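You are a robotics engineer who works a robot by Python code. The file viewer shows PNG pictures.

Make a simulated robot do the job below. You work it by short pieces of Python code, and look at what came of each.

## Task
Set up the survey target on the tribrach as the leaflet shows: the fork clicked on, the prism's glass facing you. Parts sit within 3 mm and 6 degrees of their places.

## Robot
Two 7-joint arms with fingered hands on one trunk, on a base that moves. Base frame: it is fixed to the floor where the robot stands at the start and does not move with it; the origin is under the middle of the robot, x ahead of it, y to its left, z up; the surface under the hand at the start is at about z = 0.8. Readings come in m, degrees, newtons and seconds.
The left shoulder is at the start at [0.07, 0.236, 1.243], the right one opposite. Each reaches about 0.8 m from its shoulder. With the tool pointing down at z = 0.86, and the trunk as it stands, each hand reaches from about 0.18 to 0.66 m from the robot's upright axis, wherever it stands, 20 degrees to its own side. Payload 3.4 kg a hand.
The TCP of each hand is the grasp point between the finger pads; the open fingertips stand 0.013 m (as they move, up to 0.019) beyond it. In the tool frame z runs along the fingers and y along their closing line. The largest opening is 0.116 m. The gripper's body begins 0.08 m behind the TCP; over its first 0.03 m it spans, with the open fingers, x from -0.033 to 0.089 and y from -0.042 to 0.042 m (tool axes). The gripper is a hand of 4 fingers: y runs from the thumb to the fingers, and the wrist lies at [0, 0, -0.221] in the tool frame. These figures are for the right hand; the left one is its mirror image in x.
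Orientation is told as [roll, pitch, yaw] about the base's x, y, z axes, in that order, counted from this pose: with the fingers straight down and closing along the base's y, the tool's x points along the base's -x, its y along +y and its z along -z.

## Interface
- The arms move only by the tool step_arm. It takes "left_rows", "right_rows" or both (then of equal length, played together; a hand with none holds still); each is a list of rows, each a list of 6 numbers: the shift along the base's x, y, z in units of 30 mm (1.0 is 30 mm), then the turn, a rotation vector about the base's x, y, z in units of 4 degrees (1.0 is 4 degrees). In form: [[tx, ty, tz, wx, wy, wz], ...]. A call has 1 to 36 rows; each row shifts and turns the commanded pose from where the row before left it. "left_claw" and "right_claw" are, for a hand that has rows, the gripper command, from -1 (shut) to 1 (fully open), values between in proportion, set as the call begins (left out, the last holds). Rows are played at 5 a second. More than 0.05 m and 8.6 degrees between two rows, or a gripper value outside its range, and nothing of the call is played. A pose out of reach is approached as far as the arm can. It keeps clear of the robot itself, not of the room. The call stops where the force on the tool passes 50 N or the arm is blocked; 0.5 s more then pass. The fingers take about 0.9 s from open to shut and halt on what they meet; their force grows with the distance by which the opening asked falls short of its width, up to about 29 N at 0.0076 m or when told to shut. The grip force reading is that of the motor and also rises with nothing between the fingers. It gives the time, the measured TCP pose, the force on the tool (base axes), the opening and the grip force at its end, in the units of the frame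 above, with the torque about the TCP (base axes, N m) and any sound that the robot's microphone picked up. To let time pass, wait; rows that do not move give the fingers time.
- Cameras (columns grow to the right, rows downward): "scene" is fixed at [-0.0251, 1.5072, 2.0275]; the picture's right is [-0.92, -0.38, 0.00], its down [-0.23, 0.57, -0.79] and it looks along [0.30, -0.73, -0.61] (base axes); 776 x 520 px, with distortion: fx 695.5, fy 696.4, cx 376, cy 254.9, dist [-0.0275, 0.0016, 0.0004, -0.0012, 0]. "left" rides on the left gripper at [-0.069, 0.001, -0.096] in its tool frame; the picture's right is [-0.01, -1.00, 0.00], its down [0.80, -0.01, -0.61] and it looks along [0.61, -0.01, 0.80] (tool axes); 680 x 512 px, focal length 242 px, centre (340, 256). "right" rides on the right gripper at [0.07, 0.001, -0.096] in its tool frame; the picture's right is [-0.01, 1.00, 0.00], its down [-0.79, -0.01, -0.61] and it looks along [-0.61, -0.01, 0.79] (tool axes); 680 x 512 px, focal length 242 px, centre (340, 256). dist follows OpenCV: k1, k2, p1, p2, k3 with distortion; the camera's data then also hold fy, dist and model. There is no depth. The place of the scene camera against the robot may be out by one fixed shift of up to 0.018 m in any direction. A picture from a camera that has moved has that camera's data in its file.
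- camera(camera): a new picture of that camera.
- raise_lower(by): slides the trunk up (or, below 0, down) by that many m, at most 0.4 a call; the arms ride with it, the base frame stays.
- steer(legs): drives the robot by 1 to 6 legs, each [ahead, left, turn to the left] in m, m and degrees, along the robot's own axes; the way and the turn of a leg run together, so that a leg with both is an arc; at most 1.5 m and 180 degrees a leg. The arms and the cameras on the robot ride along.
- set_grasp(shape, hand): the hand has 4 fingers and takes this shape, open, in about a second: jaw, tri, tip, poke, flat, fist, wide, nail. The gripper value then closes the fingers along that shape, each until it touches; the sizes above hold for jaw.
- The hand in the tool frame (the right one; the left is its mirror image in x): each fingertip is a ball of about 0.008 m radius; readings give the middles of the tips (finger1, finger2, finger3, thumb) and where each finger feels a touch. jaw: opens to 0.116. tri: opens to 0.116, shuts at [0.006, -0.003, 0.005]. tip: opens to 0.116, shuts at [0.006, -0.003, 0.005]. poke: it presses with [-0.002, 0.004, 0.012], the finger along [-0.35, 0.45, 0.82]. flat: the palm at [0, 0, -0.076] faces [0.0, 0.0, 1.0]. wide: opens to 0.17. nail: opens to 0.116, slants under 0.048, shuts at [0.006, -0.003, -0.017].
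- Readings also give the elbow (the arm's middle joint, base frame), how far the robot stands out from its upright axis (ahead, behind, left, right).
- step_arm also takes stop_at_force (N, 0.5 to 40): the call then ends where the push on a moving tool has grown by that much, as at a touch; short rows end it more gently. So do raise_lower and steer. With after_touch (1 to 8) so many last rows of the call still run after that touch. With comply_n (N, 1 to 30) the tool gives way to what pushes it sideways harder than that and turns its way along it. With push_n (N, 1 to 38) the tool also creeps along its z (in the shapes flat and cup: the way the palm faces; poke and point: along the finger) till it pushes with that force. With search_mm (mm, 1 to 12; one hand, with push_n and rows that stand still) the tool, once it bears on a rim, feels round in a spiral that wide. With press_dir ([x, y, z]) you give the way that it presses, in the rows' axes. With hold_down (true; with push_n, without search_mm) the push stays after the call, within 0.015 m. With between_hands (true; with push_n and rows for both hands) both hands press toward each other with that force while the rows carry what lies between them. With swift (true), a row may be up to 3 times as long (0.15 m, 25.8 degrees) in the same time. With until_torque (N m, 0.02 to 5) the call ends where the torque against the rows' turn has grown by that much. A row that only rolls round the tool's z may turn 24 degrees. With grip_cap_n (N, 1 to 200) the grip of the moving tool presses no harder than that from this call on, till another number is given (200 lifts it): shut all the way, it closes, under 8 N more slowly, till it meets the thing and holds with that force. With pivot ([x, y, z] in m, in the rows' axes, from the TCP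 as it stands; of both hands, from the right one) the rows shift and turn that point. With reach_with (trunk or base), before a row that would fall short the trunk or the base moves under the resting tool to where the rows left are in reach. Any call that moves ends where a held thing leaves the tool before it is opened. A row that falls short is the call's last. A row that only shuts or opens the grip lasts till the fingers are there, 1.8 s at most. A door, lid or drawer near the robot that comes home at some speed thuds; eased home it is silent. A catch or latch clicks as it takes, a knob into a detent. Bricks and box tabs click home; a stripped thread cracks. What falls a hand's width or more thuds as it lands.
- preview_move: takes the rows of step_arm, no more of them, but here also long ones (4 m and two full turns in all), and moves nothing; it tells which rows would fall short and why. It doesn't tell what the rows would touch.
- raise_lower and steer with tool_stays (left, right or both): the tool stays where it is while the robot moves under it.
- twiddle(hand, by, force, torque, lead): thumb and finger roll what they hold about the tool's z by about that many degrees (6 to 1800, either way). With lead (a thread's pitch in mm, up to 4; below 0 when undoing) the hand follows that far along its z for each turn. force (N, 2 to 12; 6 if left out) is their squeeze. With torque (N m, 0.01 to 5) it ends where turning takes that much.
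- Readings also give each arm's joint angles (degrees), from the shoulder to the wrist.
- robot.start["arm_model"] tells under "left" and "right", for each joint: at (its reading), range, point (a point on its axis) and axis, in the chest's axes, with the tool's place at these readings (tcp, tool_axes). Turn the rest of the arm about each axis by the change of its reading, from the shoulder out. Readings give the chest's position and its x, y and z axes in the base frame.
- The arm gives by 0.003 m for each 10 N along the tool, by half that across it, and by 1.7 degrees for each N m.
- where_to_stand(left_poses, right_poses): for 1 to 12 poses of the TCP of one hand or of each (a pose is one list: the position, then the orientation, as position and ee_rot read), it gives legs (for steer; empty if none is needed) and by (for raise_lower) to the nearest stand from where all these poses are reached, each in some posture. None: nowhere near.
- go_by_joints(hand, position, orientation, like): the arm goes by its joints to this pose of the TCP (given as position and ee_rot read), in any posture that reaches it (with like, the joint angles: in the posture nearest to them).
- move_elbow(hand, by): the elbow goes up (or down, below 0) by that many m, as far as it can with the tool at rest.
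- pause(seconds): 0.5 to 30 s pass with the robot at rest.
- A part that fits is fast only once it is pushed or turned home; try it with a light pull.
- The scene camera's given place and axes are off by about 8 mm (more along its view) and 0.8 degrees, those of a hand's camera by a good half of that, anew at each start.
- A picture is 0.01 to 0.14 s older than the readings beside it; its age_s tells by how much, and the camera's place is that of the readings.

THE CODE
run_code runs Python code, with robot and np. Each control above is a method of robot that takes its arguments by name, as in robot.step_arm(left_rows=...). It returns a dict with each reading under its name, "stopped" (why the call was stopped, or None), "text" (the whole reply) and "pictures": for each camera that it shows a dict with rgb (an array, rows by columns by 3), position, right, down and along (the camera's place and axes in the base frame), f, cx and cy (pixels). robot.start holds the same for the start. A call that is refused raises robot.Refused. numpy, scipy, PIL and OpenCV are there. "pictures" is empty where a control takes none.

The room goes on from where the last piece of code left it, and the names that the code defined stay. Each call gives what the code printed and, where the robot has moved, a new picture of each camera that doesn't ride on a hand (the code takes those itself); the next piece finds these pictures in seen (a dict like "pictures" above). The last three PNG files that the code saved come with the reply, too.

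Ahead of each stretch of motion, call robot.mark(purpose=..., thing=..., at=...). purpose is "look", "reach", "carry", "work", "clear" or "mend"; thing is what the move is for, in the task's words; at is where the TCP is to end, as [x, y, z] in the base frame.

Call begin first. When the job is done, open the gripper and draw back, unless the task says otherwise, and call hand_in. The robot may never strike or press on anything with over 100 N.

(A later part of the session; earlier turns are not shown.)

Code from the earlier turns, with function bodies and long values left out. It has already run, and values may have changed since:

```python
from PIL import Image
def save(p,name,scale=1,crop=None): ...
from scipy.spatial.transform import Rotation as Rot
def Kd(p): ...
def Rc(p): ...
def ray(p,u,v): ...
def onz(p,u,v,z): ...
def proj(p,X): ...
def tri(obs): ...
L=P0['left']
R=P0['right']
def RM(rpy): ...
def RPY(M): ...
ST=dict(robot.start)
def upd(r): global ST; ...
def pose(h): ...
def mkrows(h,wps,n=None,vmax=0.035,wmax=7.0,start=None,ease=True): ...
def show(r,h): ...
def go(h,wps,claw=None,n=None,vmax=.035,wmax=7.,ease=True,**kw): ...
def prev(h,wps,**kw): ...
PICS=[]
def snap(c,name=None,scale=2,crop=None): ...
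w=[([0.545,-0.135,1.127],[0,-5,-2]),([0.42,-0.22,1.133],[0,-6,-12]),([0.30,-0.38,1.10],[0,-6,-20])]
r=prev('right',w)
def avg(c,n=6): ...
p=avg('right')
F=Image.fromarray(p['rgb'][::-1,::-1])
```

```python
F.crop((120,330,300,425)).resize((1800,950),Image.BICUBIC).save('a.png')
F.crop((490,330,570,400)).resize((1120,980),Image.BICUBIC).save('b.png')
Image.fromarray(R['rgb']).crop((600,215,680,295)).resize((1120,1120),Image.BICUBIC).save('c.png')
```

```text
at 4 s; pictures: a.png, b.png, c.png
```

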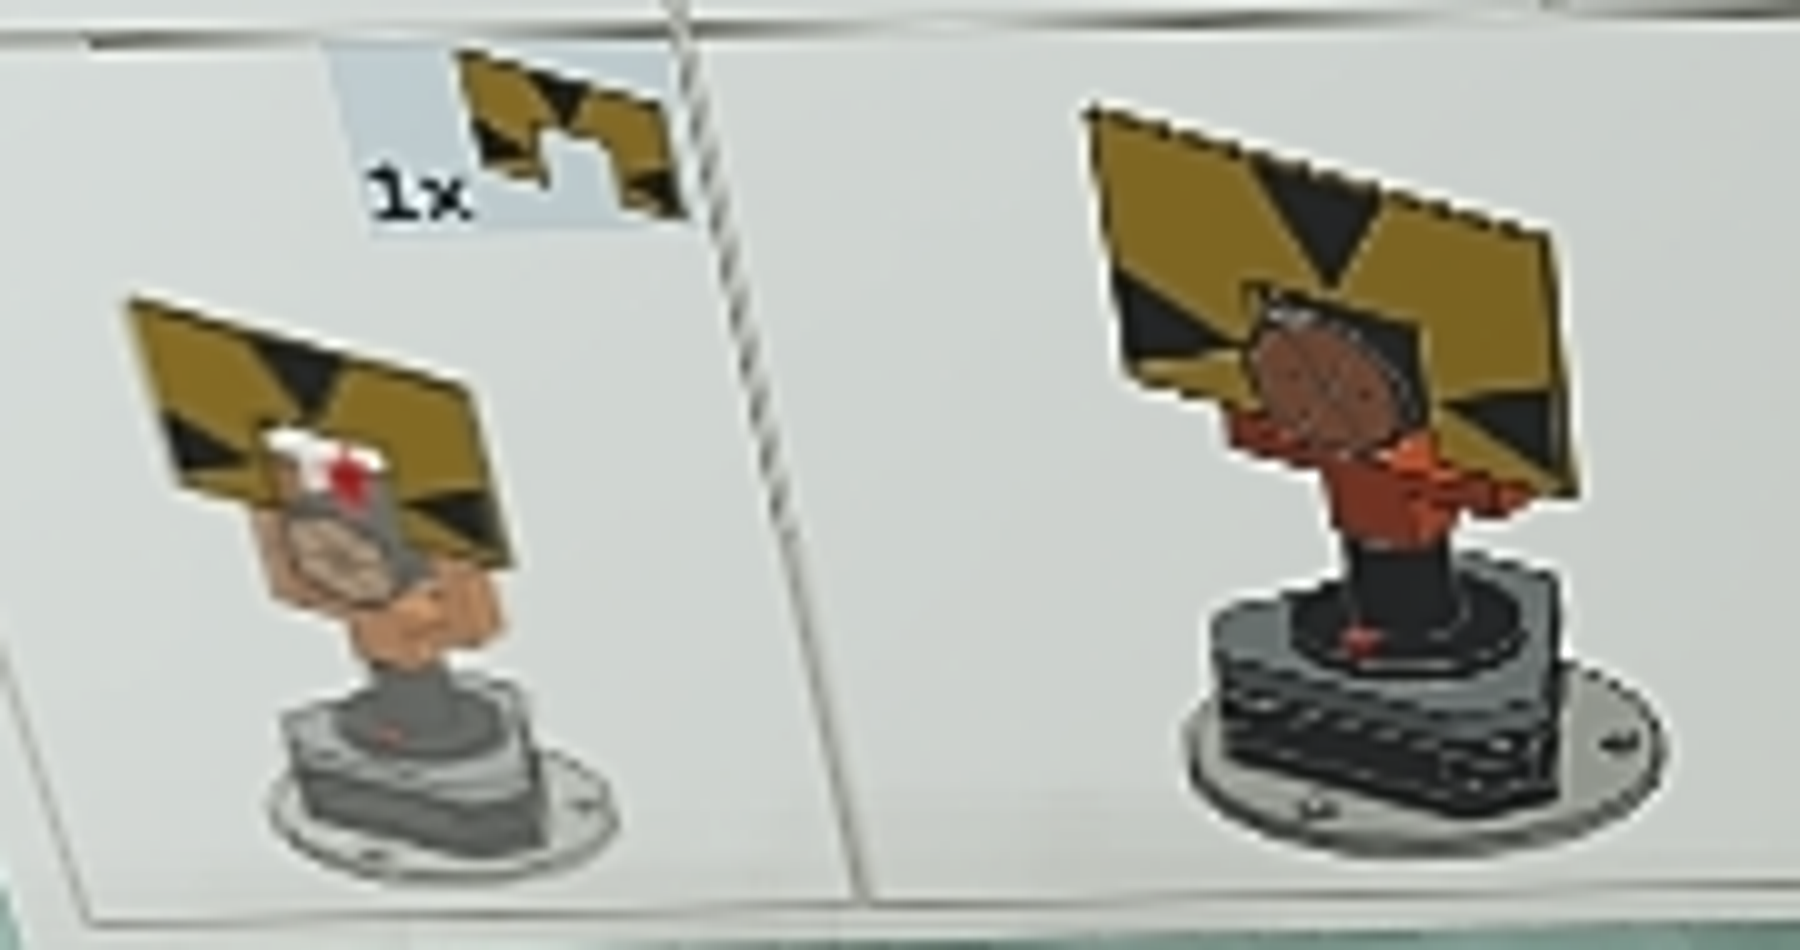

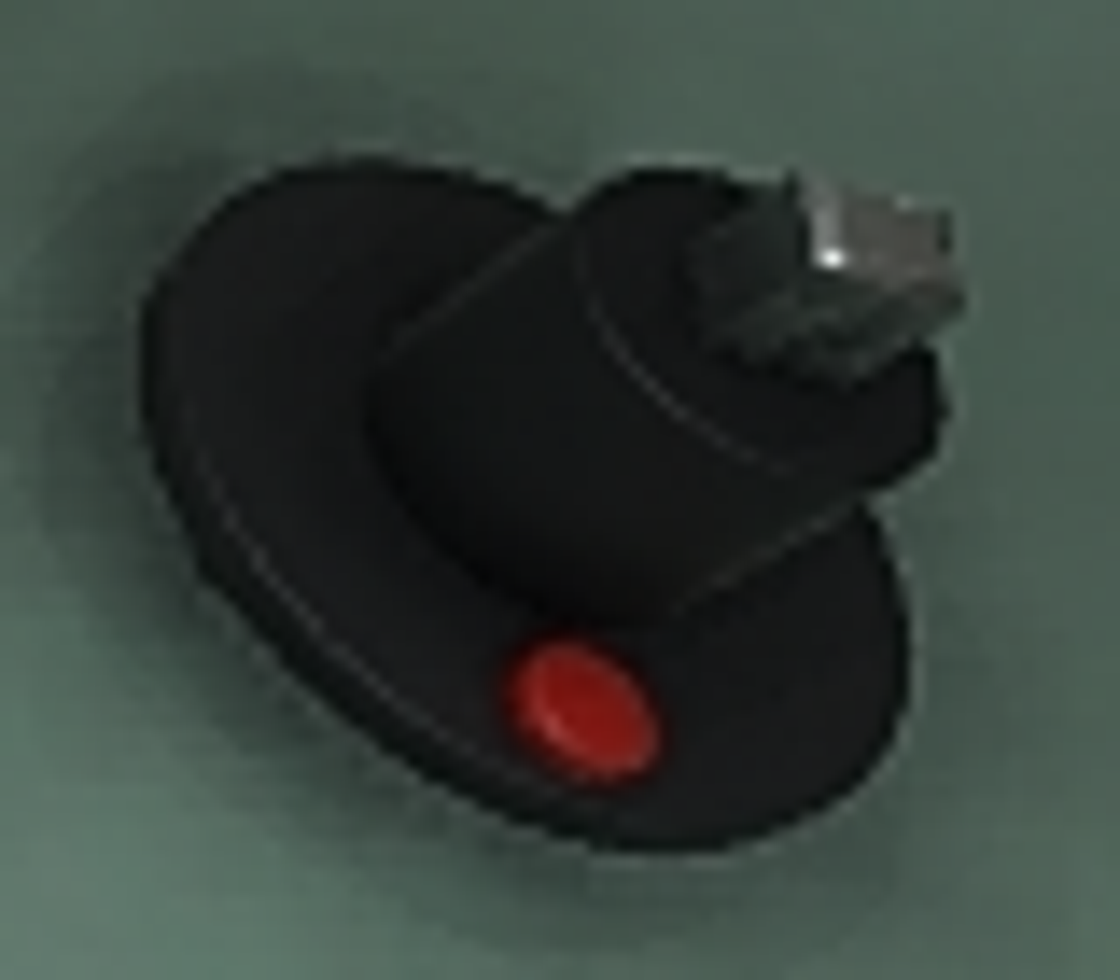

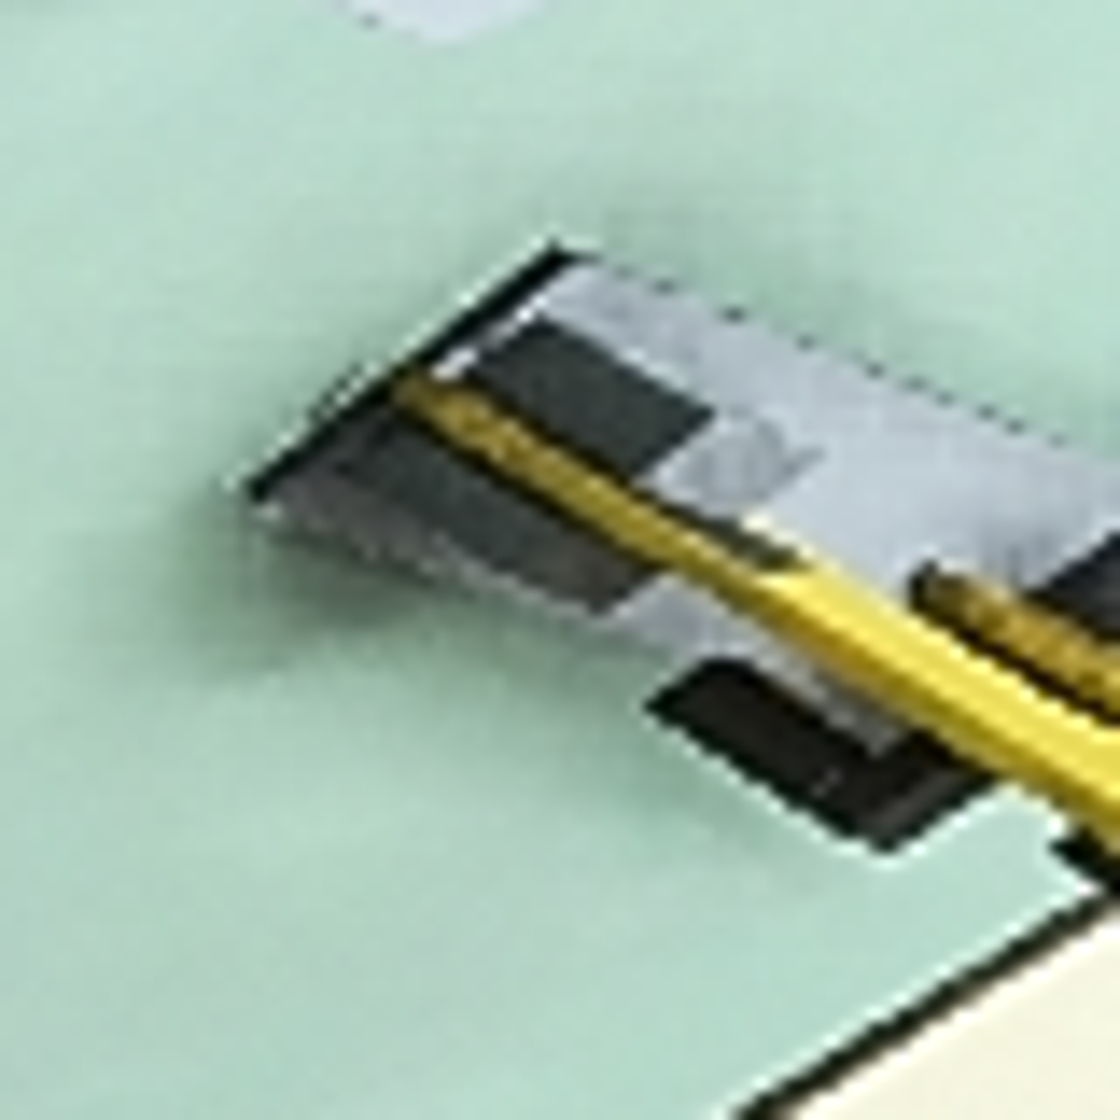

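```python
p=PICS[4]
def fl(x0,y0,s,X,Y): return 680-(x0+X/s),512-(y0+Y/s)
print('leaf bl',onz(p,*fl(0,0,2.5,307,1065),.8), 'br',onz(p,*fl(0,0,2.5,1105,1046),.8))
print('leaf bl tri',tri([(p,*fl(0,0,2.5,307,1065)),(L,1115/2,215/2)]))
print('leaf tl tri',tri([(p,*fl(0,0,2.5,107,471)),(R,578/2,322/2)]))
print('plug tip',tri([(p,*fl(0,0,2.5,652,1141)),(L,1238/2,344/2)]))
print('fork',tri([(p,*fl(0,0,2.5,115,778)),(R,852/2,236/2)]),tri([(p,*fl(0,0,2.5,107,812)),(R,850/2,196/2)]))
for z in (.81,.82,.83):
    c=onz(p,*fl(490,330,14,535,495),z); d=onz(p,*fl(490,330,14,585,708),z+.002)
    print(z,c,d,np.degrees(np.arctan2(*(c-d)[[1,0]])),np.linalg.norm(c-d))
for z in (.86,.87,.88,.89,.90): print(onz(p,*fl(490,330,14,880,240),z))
print(onz(p,*fl(0,0,2.5,0,1272),.8),onz(p,*fl(0,0,2.5,1700,1222),.8))
```

```text
leaf bl [ 0.3816 -0.1011  0.8   ] br [ 0.2387 -0.5044  0.8   ]
leaf bl tri (array([ 0.3778, -0.1039,  0.805 ]), [array([ 0.7, -1.7]), array([ 1.1, -1.3])])
leaf tl tri (array([ 0.5206, -0.1559,  1.0656]), [array([ 0.4, -0.3]), array([-0.5,  0.6])])
plug tip (array([ 0.2827, -0.2685,  0.8017]), [array([ 0.3, -2.3]), array([ 1.3, -1.1])])
fork (array([ 0.5249, -0.0403,  0.9021]), [array([ 0.1, -0. ]), array([-0.1,  0.1])]) (array([ 0.5066, -0.0424,  0.898 ]), [array([-1.7,  0.9]), array([ 1.5, -1.2])])
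0.81 [ 0.2487 -0.6651  0.81  ] [ 0.2309 -0.65    0.812 ] -40.13819547100216 0.023373533405568254
0.82 [ 0.248  -0.6568  0.82  ] [ 0.2307 -0.6421  0.822 ] -40.21730375749317 0.022789385583371558
0.83 [ 0.2474 -0.6485  0.83  ] [ 0.2305 -0.6342  0.832 ] -40.300606784515466 0.022205399416842655
[ 0.2516 -0.6765  0.86  ]
[ 0.2508 -0.6666  0.87  ]
[ 0.25   -0.6567  0.88  ]
[ 0.2491 -0.6469  0.89  ]
[ 0.2483 -0.637   0.9   ]
[0.3417 0.0096 0.8   ] [ 0.0841 -0.7197  0.8   ]
at 4 s; pictures: none, as the robot has not moved
```

```python
w=[([0.24,-0.55,1.07],[0,-2,-32]),([0.248,-0.657,0.95],[0,0,-40])]
r=prev('right',w)
if 'every row' in r['text']:
    robot.mark(purpose='reach',thing='carrier',at=[0.248,-0.657,0.95])
    go('right',w,claw=0.2)
    p=avg('right',3)
    save(p,'r.png',2)
    print(ST['right_fingertips'])
```

```text
13 every row is in reach
right fingertips at the last pose, as now bent (base frame): [[0.275, -0.595, 0.945], [0.305, -0.619, 0.945], [0.22, -0.721, 0.944], [0.191, -0.696, 0.944]]
t 7.8 stopped None
  position [0.2477, -0.658, 0.9489]
  ee_rot [0.2, 0.0, -39.6]
  wrist_force [-0.5, -0.3, -0.4]
  torque [-0.01, 0.03, 0.06]
  opening 0.0701
  gripper_force 0.1
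  joint angles [84.2, 111.6, -99.4, 85.8, -86.6, 75.2, 103.2]
  elbow [-0.0053, -0.5025, 1.2444]
  * right joints allow a turn about the tool's z of [70.0, -270.0]
pic 5 right
[[0.0188, 0.0426, 0.0052], [-0.0198, 0.0416, 0.0051], [-0.0197, -0.0417, 0.0043], [0.0197, -0.0428, 0.0047]]
at 8 s; pictures: scene, r.png
```

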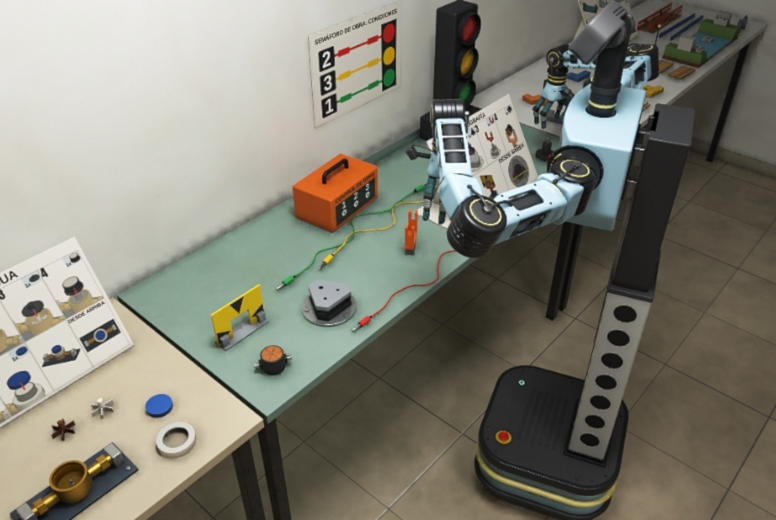

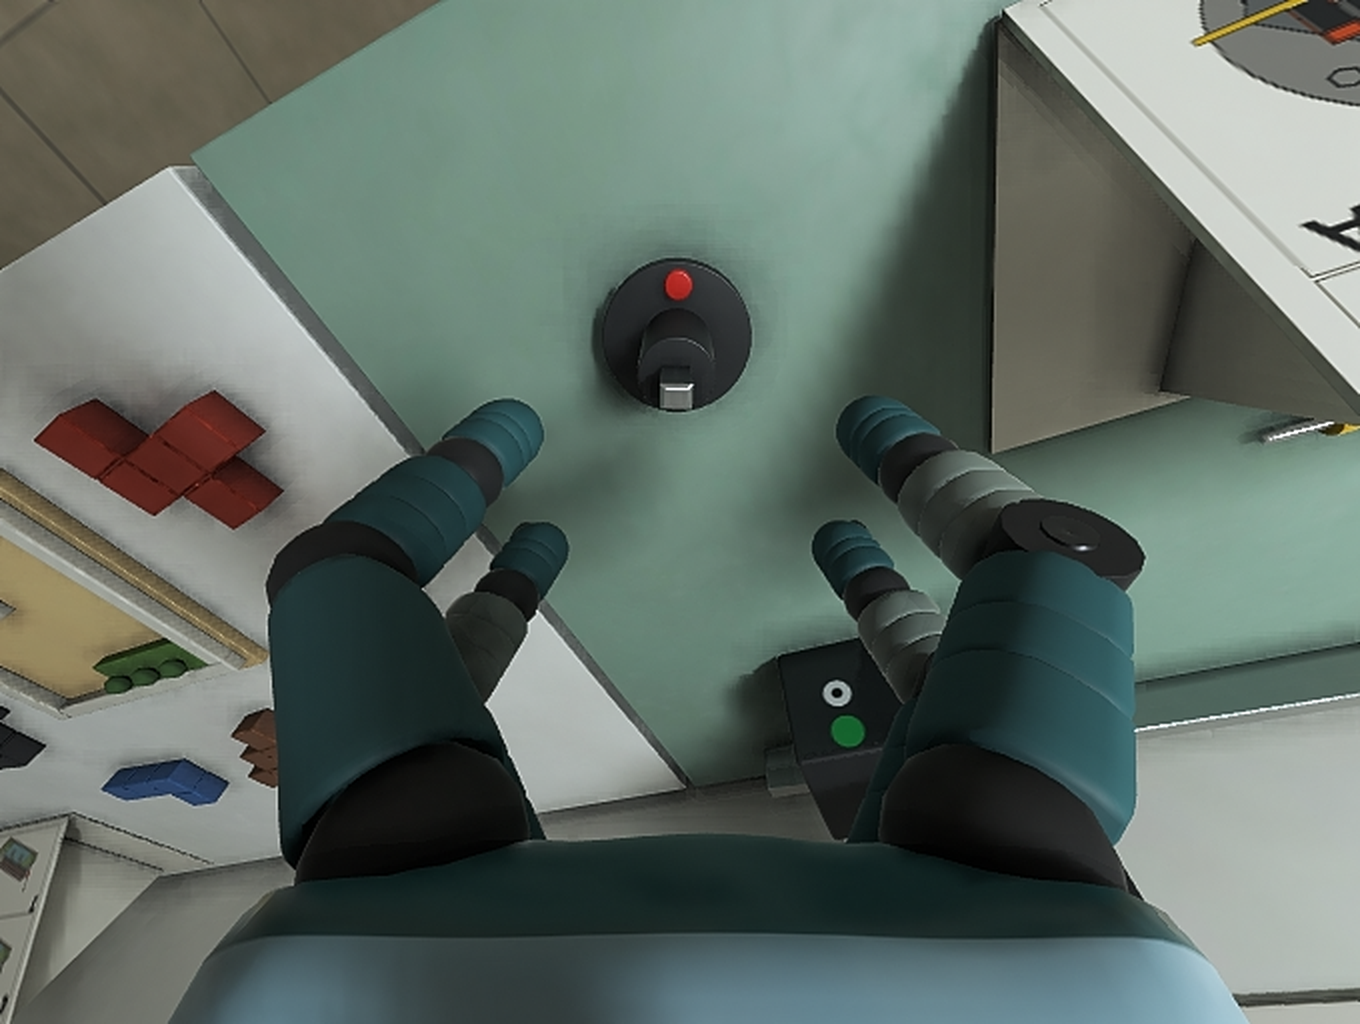

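```python
from PIL import ImageDraw
def zoom(p,box,s,name,pts=None,gamma=1.0,grid=10,lines=None):
    a=p['rgb'].astype(float)/255
    a=(a**gamma*255).astype(np.uint8)
    im=Image.fromarray(a).crop(box).resize(((box[2]-box[0])*s,(box[3]-box[1])*s),Image.BICUBIC)
    d=ImageDraw.Draw(im)
    if grid:
        for x in range(-(-box[0]//grid)*grid,box[2],grid):
            d.line([((x-box[0])*s,0),((x-box[0])*s,8)],fill=(255,255,0)); d.text(((x-box[0])*s+2,8),str(x),fill=(255,255,0))
        for y in range(-(-box[1]//grid)*grid,box[3],grid):
            d.line([(0,(y-box[1])*s),(8,(y-box[1])*s)],fill=(255,255,0)); d.text((10,(y-box[1])*s-5),str(y),fill=(255,255,0))
    if pts is not None:
        for u,v in pts:
            X=(u-box[0])*s;Y=(v-box[1])*s; d.ellipse([X-1.5,Y-1.5,X+1.5,Y+1.5],fill=(255,0,255))
    if lines is not None:
        for ln in lines:
            d.line([((u-box[0])*s,(v-box[1])*s) for u,v in ln],fill=(255,0,255))
    if name: im.save(name)
    return im
zoom(PICS[5],(290,120,390,215),11,'a.png',gamma=.6)
for i in (2,4,5):
    q=PICS[i]; print(q['M'].T@(q['position']-q['tcp']), Rc(q)@q['M'])
q=PICS[1]; print(q['M'].T@(q['position']-q['tcp']), Rc(q)@q['M'])
for i in range(3): print(robot.camera(camera='right')['right_fingertips'])
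zoom(PICS[5],(230,185,460,300),7,'b.png')
```

```text
[ 0.0703  0.001  -0.0957] [[-0.0075  1.      0.0012]
 [-0.7922 -0.0052 -0.6102]
 [-0.6102 -0.0055  0.7923]]
[ 0.0688  0.0002 -0.0963] [[-0.0095  1.     -0.0027]
 [-0.7943 -0.0092 -0.6074]
 [-0.6074 -0.0036  0.7944]]
[ 0.0697  0.0007 -0.0958] [[-0.01    0.9999  0.0025]
 [-0.7936 -0.0064 -0.6084]
 [-0.6083 -0.0081  0.7937]]
[-0.0689  0.0016 -0.0961] [[-0.0105 -0.9999 -0.0004]
 [ 0.7957 -0.0081 -0.6057]
 [ 0.6056 -0.0067  0.7957]]
Traceback (most recent call last):
  File "code11", line 25, in <module>
    for i in range(3): print(robot.camera(camera='right')['right_fingertips'])
                             ~~~~~~~~~~~~~~~~~~~~~~~~~~~~^^^^^^^^^^^^^^^^^^^^
KeyError: 'right_fingertips'
at 8 s; pictures: a.png
```

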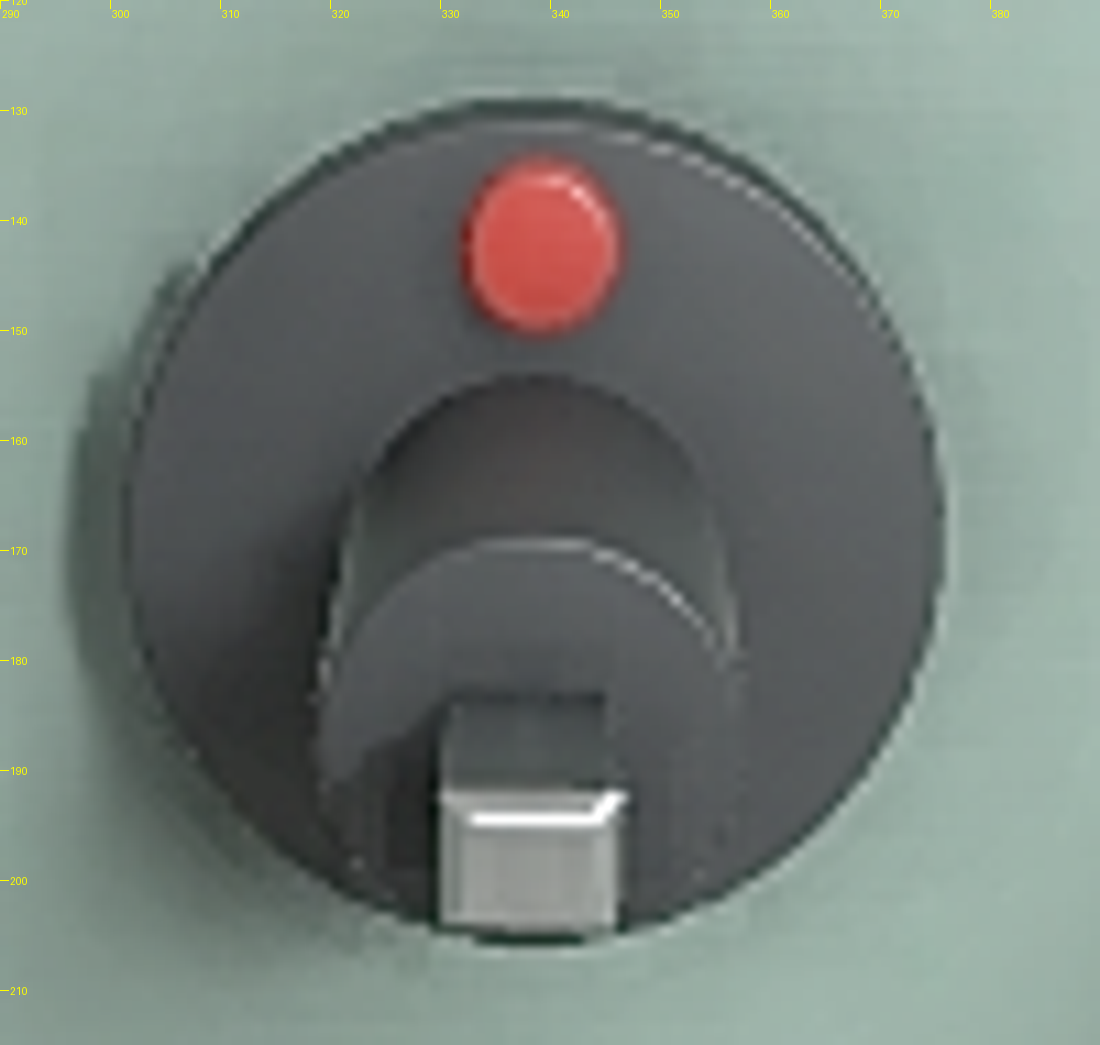

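```python
r=robot.camera(camera='right'); print(r.keys(), r['text'])
print(PICS[3]['position'],PICS[4]['position'],PICS[5]['position'],r['pictures']['right']['position'])
zoom(PICS[5],(230,185,460,300),7,'a.png')
zoom(PICS[2],(170,185,530,300),5,'b.png')
zoom(PICS[1],(170,185,530,300),5,'c.png')
```

```text
dict_keys(['stopped', 'text', 'taken', 'pictures']) taken
[ 0.2245 -0.3513  1.1893] [ 0.2245 -0.3513  1.1893] [ 0.1942 -0.6133  1.0447] [ 0.1942 -0.6133  1.0447]
at 8 s; pictures: a.png, b.png, c.png
```

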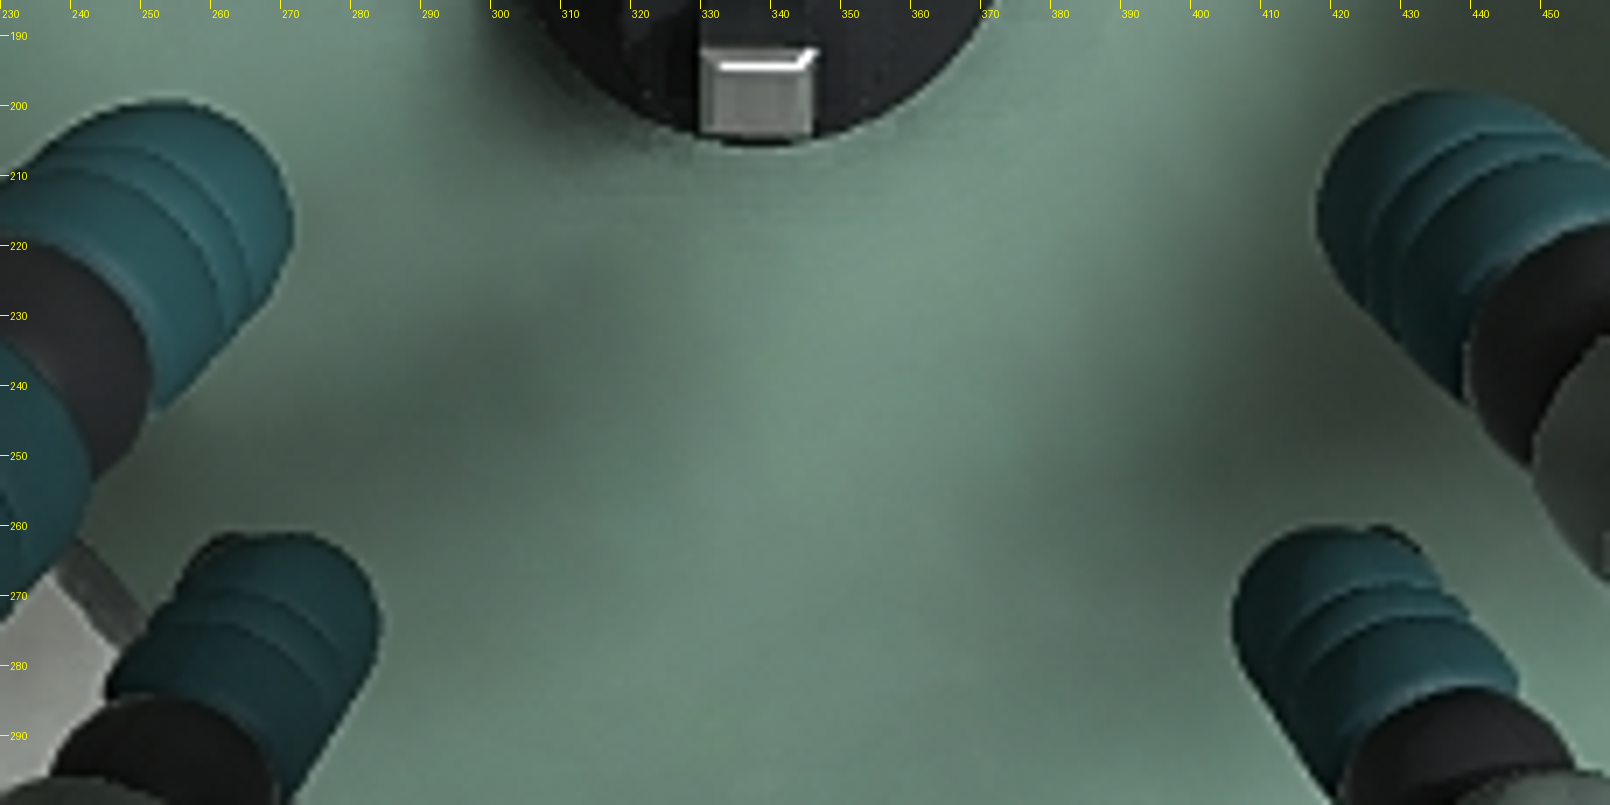

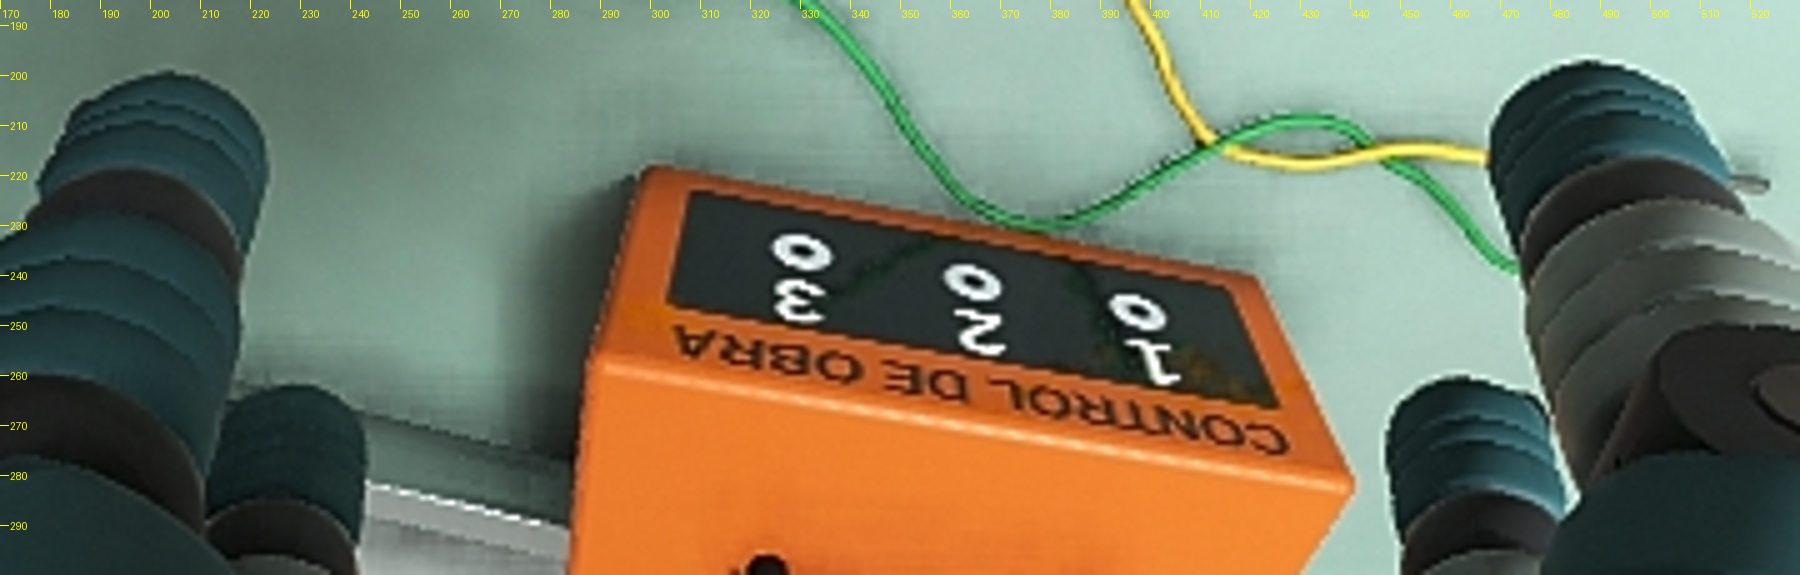

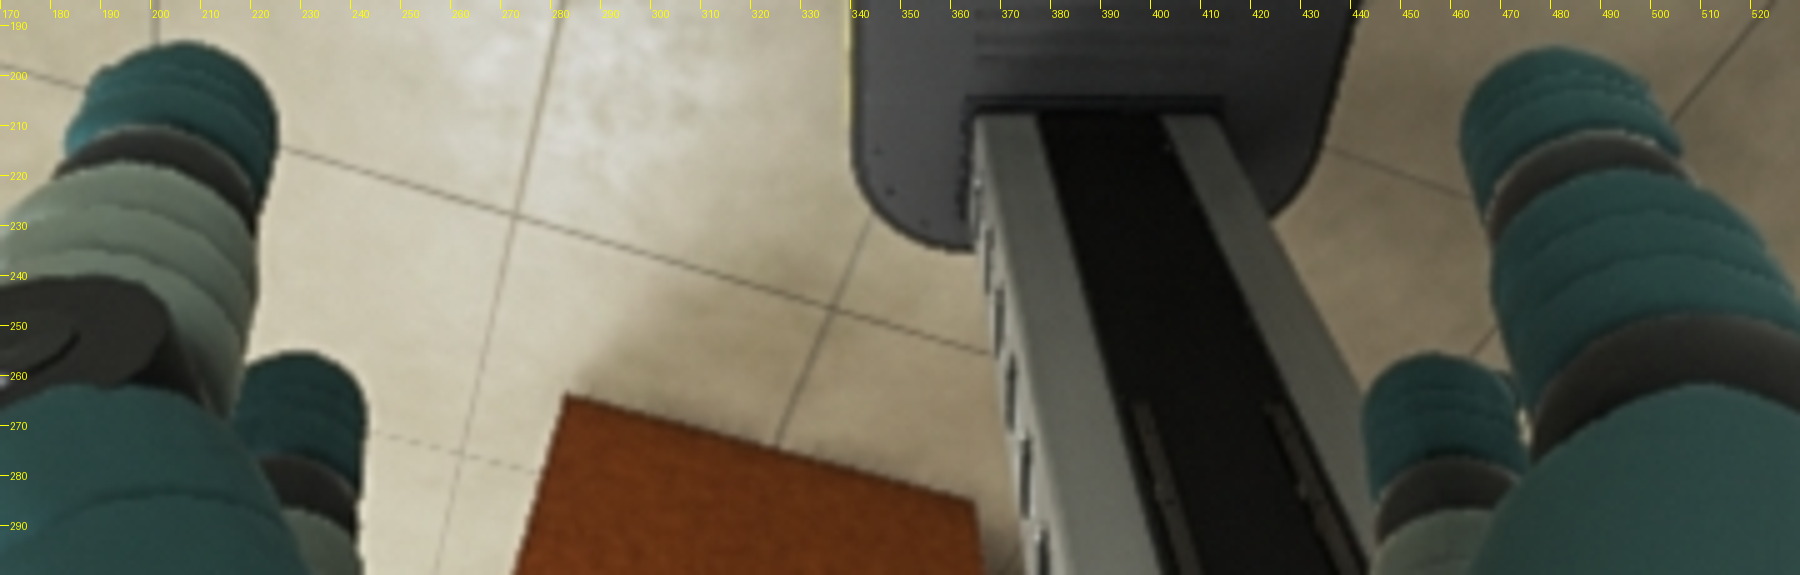

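```python
def sheet(items,name,half=14,s=12,cols=5,gamma=.8):
    W=2*half*s; rows=-(-len(items)//cols)
    im=Image.new('RGB',(W*cols,W*rows))
    for k,(lab,i,u,v) in enumerate(items):
        u0=int(round(u));v0=int(round(v))
        z=zoom(PICS[i],(u0-half,v0-half,u0+half,v0+half),s,None,gamma=gamma,grid=5)
        d=ImageDraw.Draw(z); X=(u-u0+half)*s;Y=(v-v0+half)*s
        for a,b in (((X-9,Y),(X-3,Y)),((X+3,Y),(X+9,Y)),((X,Y-9),(X,Y-3)),((X,Y+3),(X,Y+9))): d.line([a,b],fill=(255,0,255))
        d.text((30,W-14),f'{lab} p{i} ({u:.1f},{v:.1f})',fill=(255,0,0))
        im.paste(z,((k%cols)*W,(k//cols)*W))
    im.save(name)
it=[('tl',2,289,161),('tl',4,*fl(0,0,2.5,107,471)),('tl',0,426.7,141.3),('bl',4,*fl(0,0,2.5,307,1065)),('bl',1,557.5,107.5),
('br',4,*fl(0,0,2.5,1105,1046)),('br',5,501,7),('plug',4,*fl(0,0,2.5,652,1141)),('plug',1,619,172),('dot',4,*fl(490,330,14,585,708)),
('sp',4,*fl(490,330,14,880,240)),('fk1',2,426,118),('fk1',4,*fl(0,0,2.5,115,778)),('fk2',2,425,98),('fk2',4,*fl(0,0,2.5,107,812))]
sheet(it,'a.png')
```

```text
at 8 s; pictures: a.png
```

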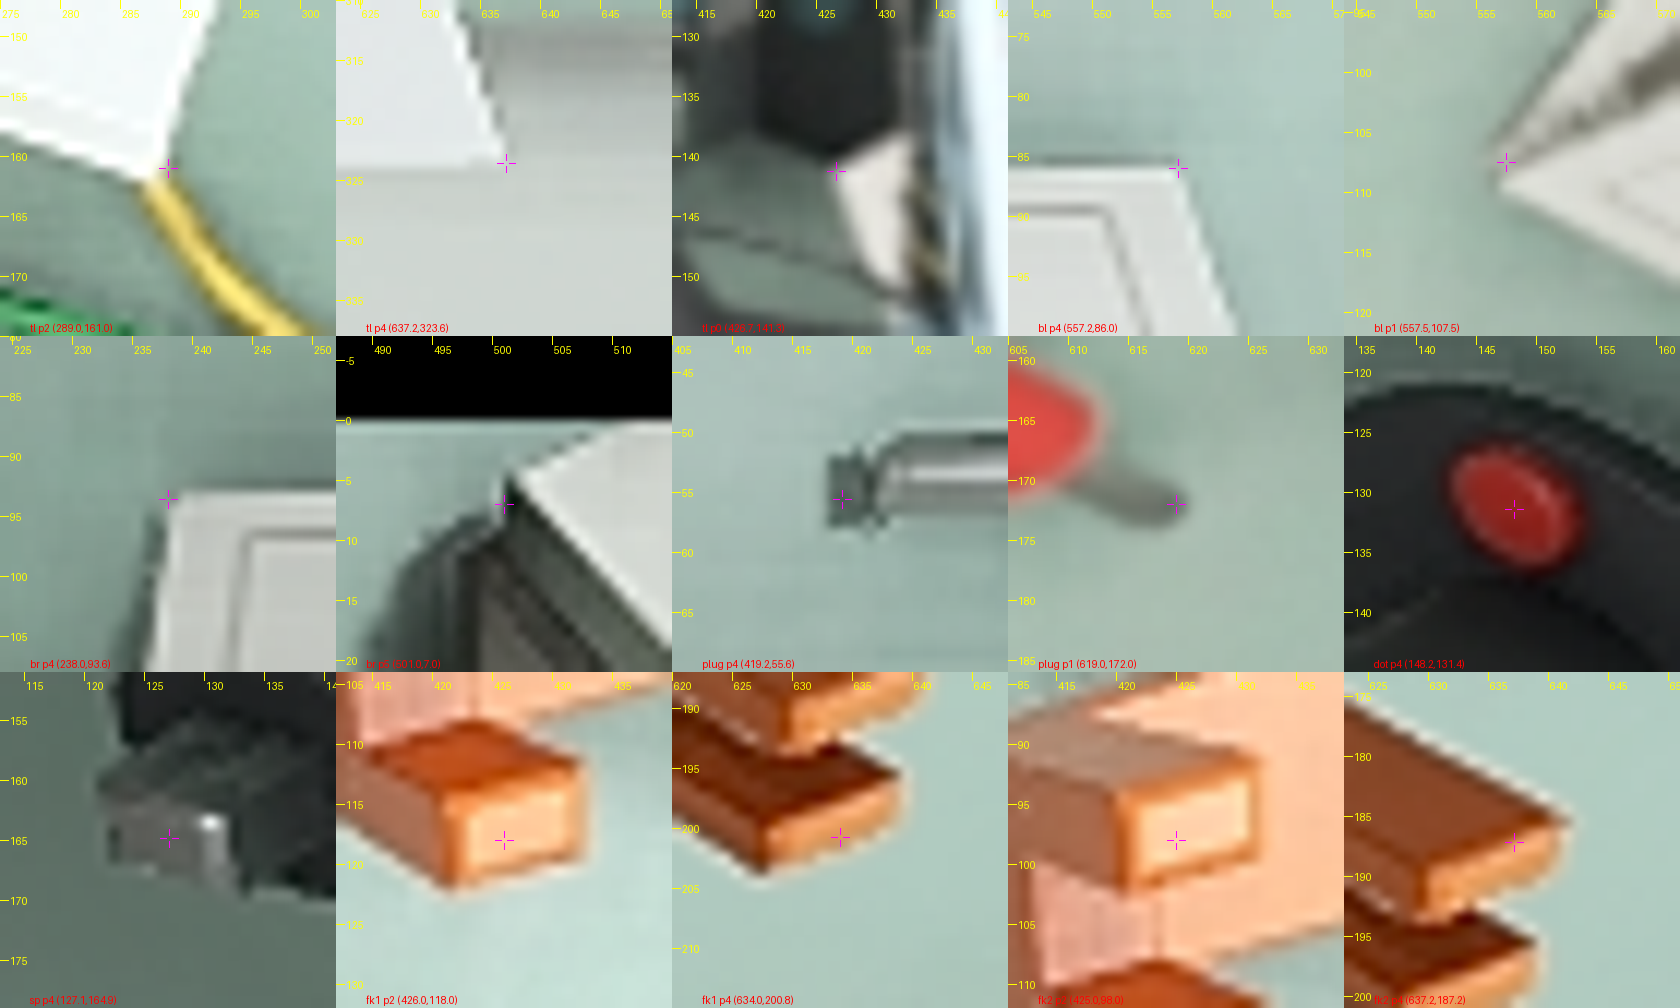

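```python
from scipy.optimize import least_squares
MOUNT={'right':(np.array([0.0697,0.0007,-0.0959]),np.array([[-0.009,1,0.0003],[-0.7934,-0.007,-0.6087],[-0.6086,-0.0057,0.7935]])),
       'left':(np.array([-0.0692,0.0011,-0.0960]),np.array([[-0.0105,-0.9999,-0.0004],[0.7957,-0.0081,-0.6057],[0.6056,-0.0067,0.7957]]))}
def orth(M):
    U,_,Vt=np.linalg.svd(M); return U@Vt
CAL={c:np.zeros(6) for c in ['scene','left','right']}
def corr(p,cal=None,dp=None):
    x=(cal or CAL)[p['cam']]
    if dp is not None: x=x+dp
    Rm=Rc(p); R2=Rot.from_rotvec(x[3:]).as_matrix()@Rm
    q=dict(p); q['position']=np.array(p['position'])+Rm.T@x[:3]; q['right'],q['down'],q['along']=R2
    return q
def toolcam(h,cal=None):
    t,Rm=MOUNT[h]; Rm=orth(Rm)
    return corr(dict(cam=h,position=t,right=Rm[0],down=Rm[1],along=Rm[2],f=241.7,cx=340.,cy=256.),cal)
TIPS=[] # hand, centre, u, v
def addtips(h,y,vals):
    sx=1 if h=='right' else -1
    for (x,ys),(a,b) in zip([(.019,-1),(.019,1),(-.019,-1),(-.019,1)],vals):
        c=np.array([x*sx,ys*y*sx,.005])
        TIPS.append((h,c,*a));TIPS.append((h,c,*b))
addtips('right',.0428,[((253.5,199.1),(272,216.5)),((436,197.7),(417.9,215)),((270,261),(284.7,274.5)),((420,260.1),(405.9,274))])
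addtips('right',.066,[((204,199.4),(223.8,219)),((488,197.2),(467.8,216)),((229,262),(243.2,275)),((463,260.2),(447,273))])
addtips('left',.066,[((207,193.4),(225.8,211)),((481,194.4),(462,212)),((230,255.2),(243.8,269)),((457,255.6),(442.4,269))])
OBS={
'tl':[(2,288.0,162.4),(4,637.3,323.9),(0,426.3,141.2)],
'bl':[(4,557.3,85.8),(1,556.7,109.3)],
'br':[(4,238.2,92.9),(5,502.3,5.0)],
'plug':[(4,418.3,55.2),(1,619.3,172.4)],
'dot':[(4,148.0,131.4),(5,339.4,142.7)],
'sp':[(4,126.3,165.3),(5,338.0,199.3)],
'fk1':[(2,427.2,116.9),(4,633.6,200.0)],
'fk2':[(2,426.2,96.9),(4,636.4,189.4)],
'hb':[(0,190+787/6,260+165/6),(2,646.5,197)],
'hs':[(0,190+886/6,260+179/6),(2,665,166)],
}
PT={};DP={}
def BA(verbose=True,extra=None):
    global CAL,PT,DP,RT
    names=list(OBS); cams=['scene','left','right']
    pics=sorted({i for o in OBS.values() for i,_,_ in o if PICS[i]['cam']!='scene'})
    x0=np.r_[np.concatenate([CAL[c] for c in cams]),.008,np.zeros(6*len(pics)),np.concatenate([tri([(corr(PICS[i]),u,v) for i,u,v in OBS[n]])[0] for n in names])]
    k0=19+6*len(pics)
    def res(x,rep=False):
        cal={c:x[6*k:6*k+6] for k,c in enumerate(cams)}; out=[]
        out+=list(cal['scene']/np.r_[.01,.01,.014,[np.radians(.5)]*3])
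        for c in cams[1:]: out+=list(cal[c]/np.r_[.003,.003,.004,[np.radians(.35)]*3])
        out.append((x[18]-.008)/.0005)
        dp={i:x[19+6*k:25+6*k] for k,i in enumerate(pics)}
        for i in pics: out+=list(dp[i]/np.r_[[.0004]*3,[np.radians(.1)]*3])
        tc={h:toolcam(h,cal) for h in cams[1:]}; e=[]
        for h,c,u,v in TIPS:
            r=ray(tc[h],u,v); d=c-tc[h]['position']; e.append((np.linalg.norm(np.cross(d,r))-x[18]))
        out+=list(np.array(e)/.0005)
        if rep: print('tips mm',np.round(np.array(e)*1000,1),x[18])
        cp={i:corr(PICS[i],cal,dp.get(i)) for i in {i for o in OBS.values() for i,_,_ in o}}
        pts={}
        for k,n in enumerate(names):
            X=x[k0+3*k:k0+3*k+3]; ee=[]; pts[n]=X
            for i,u,v in OBS[n]:
                d=proj(cp[i],X)[0]-[u,v]; out+=list(d/.5); ee.append((i,*np.round(d,1).tolist()))
            if rep: print(n,X,ee)
        if extra: out+=list(extra(pts))
        return np.array(out)
    s=least_squares(res,x0,x_scale=.001,loss='soft_l1',f_scale=2)
    x=s.x; CAL={c:x[6*k:6*k+6] for k,c in enumerate(cams)}
    DP={i:x[19+6*k:25+6*k] for k,i in enumerate(pics)}
    PT={n:x[k0+3*k:k0+3*k+3] for k,n in enumerate(names)}
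    if verbose:
        res(x,True)
        for c in cams: print(c,CAL[c][:3]*1000,np.degrees(CAL[c][3:]))
        print('cost',s.cost)
def C(i): return corr(PICS[i],None,DP.get(i))
BA()
```

```text
tips mm [-0.2  0.1 -0.2  0.4  0.4  0.5  0.3  0.2 -0.1 -0.1 -0.3 -0.3 -0.  -0.3
  0.1 -0.2 -0.5 -0.1 -0.2 -0.   0.3 -0.   0.5 -0.2] 0.007847526238152746
tl [ 0.5171 -0.1584  1.068 ] [(2, 0.1, -0.1), (4, -0.1, 0.3), (0, 0.1, 0.1)]
bl [ 0.3763 -0.1067  0.8069] [(4, -0.0, -0.1), (1, 0.1, -0.1)]
br [ 0.2353 -0.5036  0.8058] [(4, 0.0, 0.2), (5, -0.1, -0.1)]
plug [ 0.281  -0.2724  0.8052] [(4, 0.0, 0.0), (1, -0.0, 0.1)]
dot [ 0.2275 -0.6454  0.8212] [(4, -0.0, -0.1), (5, 0.0, 0.0)]
sp [ 0.247  -0.6633  0.8778] [(4, 0.0, 0.0), (5, -0.0, -0.0)]
fk1 [ 0.5213 -0.0418  0.9024] [(2, -0.3, 0.2), (4, 0.3, -0.3)]
fk2 [ 0.5034 -0.0461  0.903 ] [(2, 0.3, -0.1), (4, -0.2, 0.2)]
hb [0.6317 0.3112 0.8613] [(0, -0.2, -0.1), (2, -0.0, -0.1)]
hs [0.588  0.3033 0.8606] [(0, 0.1, 0.1), (2, 0.0, 0.1)]
scene [-2.7623  0.2435 -0.0277] [ 0.1023  0.1701 -0.2828]
left [-1.911   1.3323 -6.4764] [-0.0821 -0.0513 -0.2501]
right [-2.6584 -2.2455 -3.003 ] [ 0.1867  0.0216 -0.0248]
cost 8.728653360480106
at 8 s; pictures: none, as the robot has not moved
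```

```python
def circ(c,r,z,n=48):
    a=np.linspace(0,2*np.pi,n+1); return np.c_[c[0]+r*np.cos(a),c[1]+r*np.sin(a),np.full(n+1,z)]
def Rz(d): return Rot.from_euler('z',d,degrees=True).as_matrix()
def rect(c,yaw,a,b,z):
    q=np.array([[a,b,0],[-a,b,0],[-a,-b,0],[a,-b,0],[a,b,0]],float)@Rz(yaw).T
    return q+[c[0],c[1],z]
def over(i,box,s,L3,name=None,gamma=.7):
    p=C(i) if isinstance(i,int) else i
    return zoom(p,box,s,name,gamma=gamma,lines=[proj(p,l) for l in L3])
def hcat(ims,name):
    im=Image.new('RGB',(sum(i.width for i in ims),max(i.height for i in ims)));x=0
    for i in ims: im.paste(i,(x,0));x+=i.width
    im.save(name)
cc=PT['sp'][:2]
d=PT['sp']-PT['dot'];print(np.degrees(np.arctan2(d[1],d[0])),np.hypot(*d[:2]))
a=onz(C(5),330,192,.876);b=onz(C(5),346.5,192.2,.876);print(a,b,np.linalg.norm(a-b))
Lc=[circ(cc,.035,.8195),circ(cc,.035,.8135),circ(cc,.016,.8195),circ(cc,.016,.858),rect(cc,-42,.006,.006,.858),rect(cc,-42,.006,.006,.876)]
hcat([over(5,(290,120,390,215),9,Lc),over(4,(105,110,195,185),10,Lc)],'a.png')
```

```text
-42.40526029908068 0.026429660192734416
[ 0.2395 -0.6646  0.876 ] [ 0.2474 -0.6554  0.876 ] 0.01215223067326589
at 8 s; pictures: a.png
```

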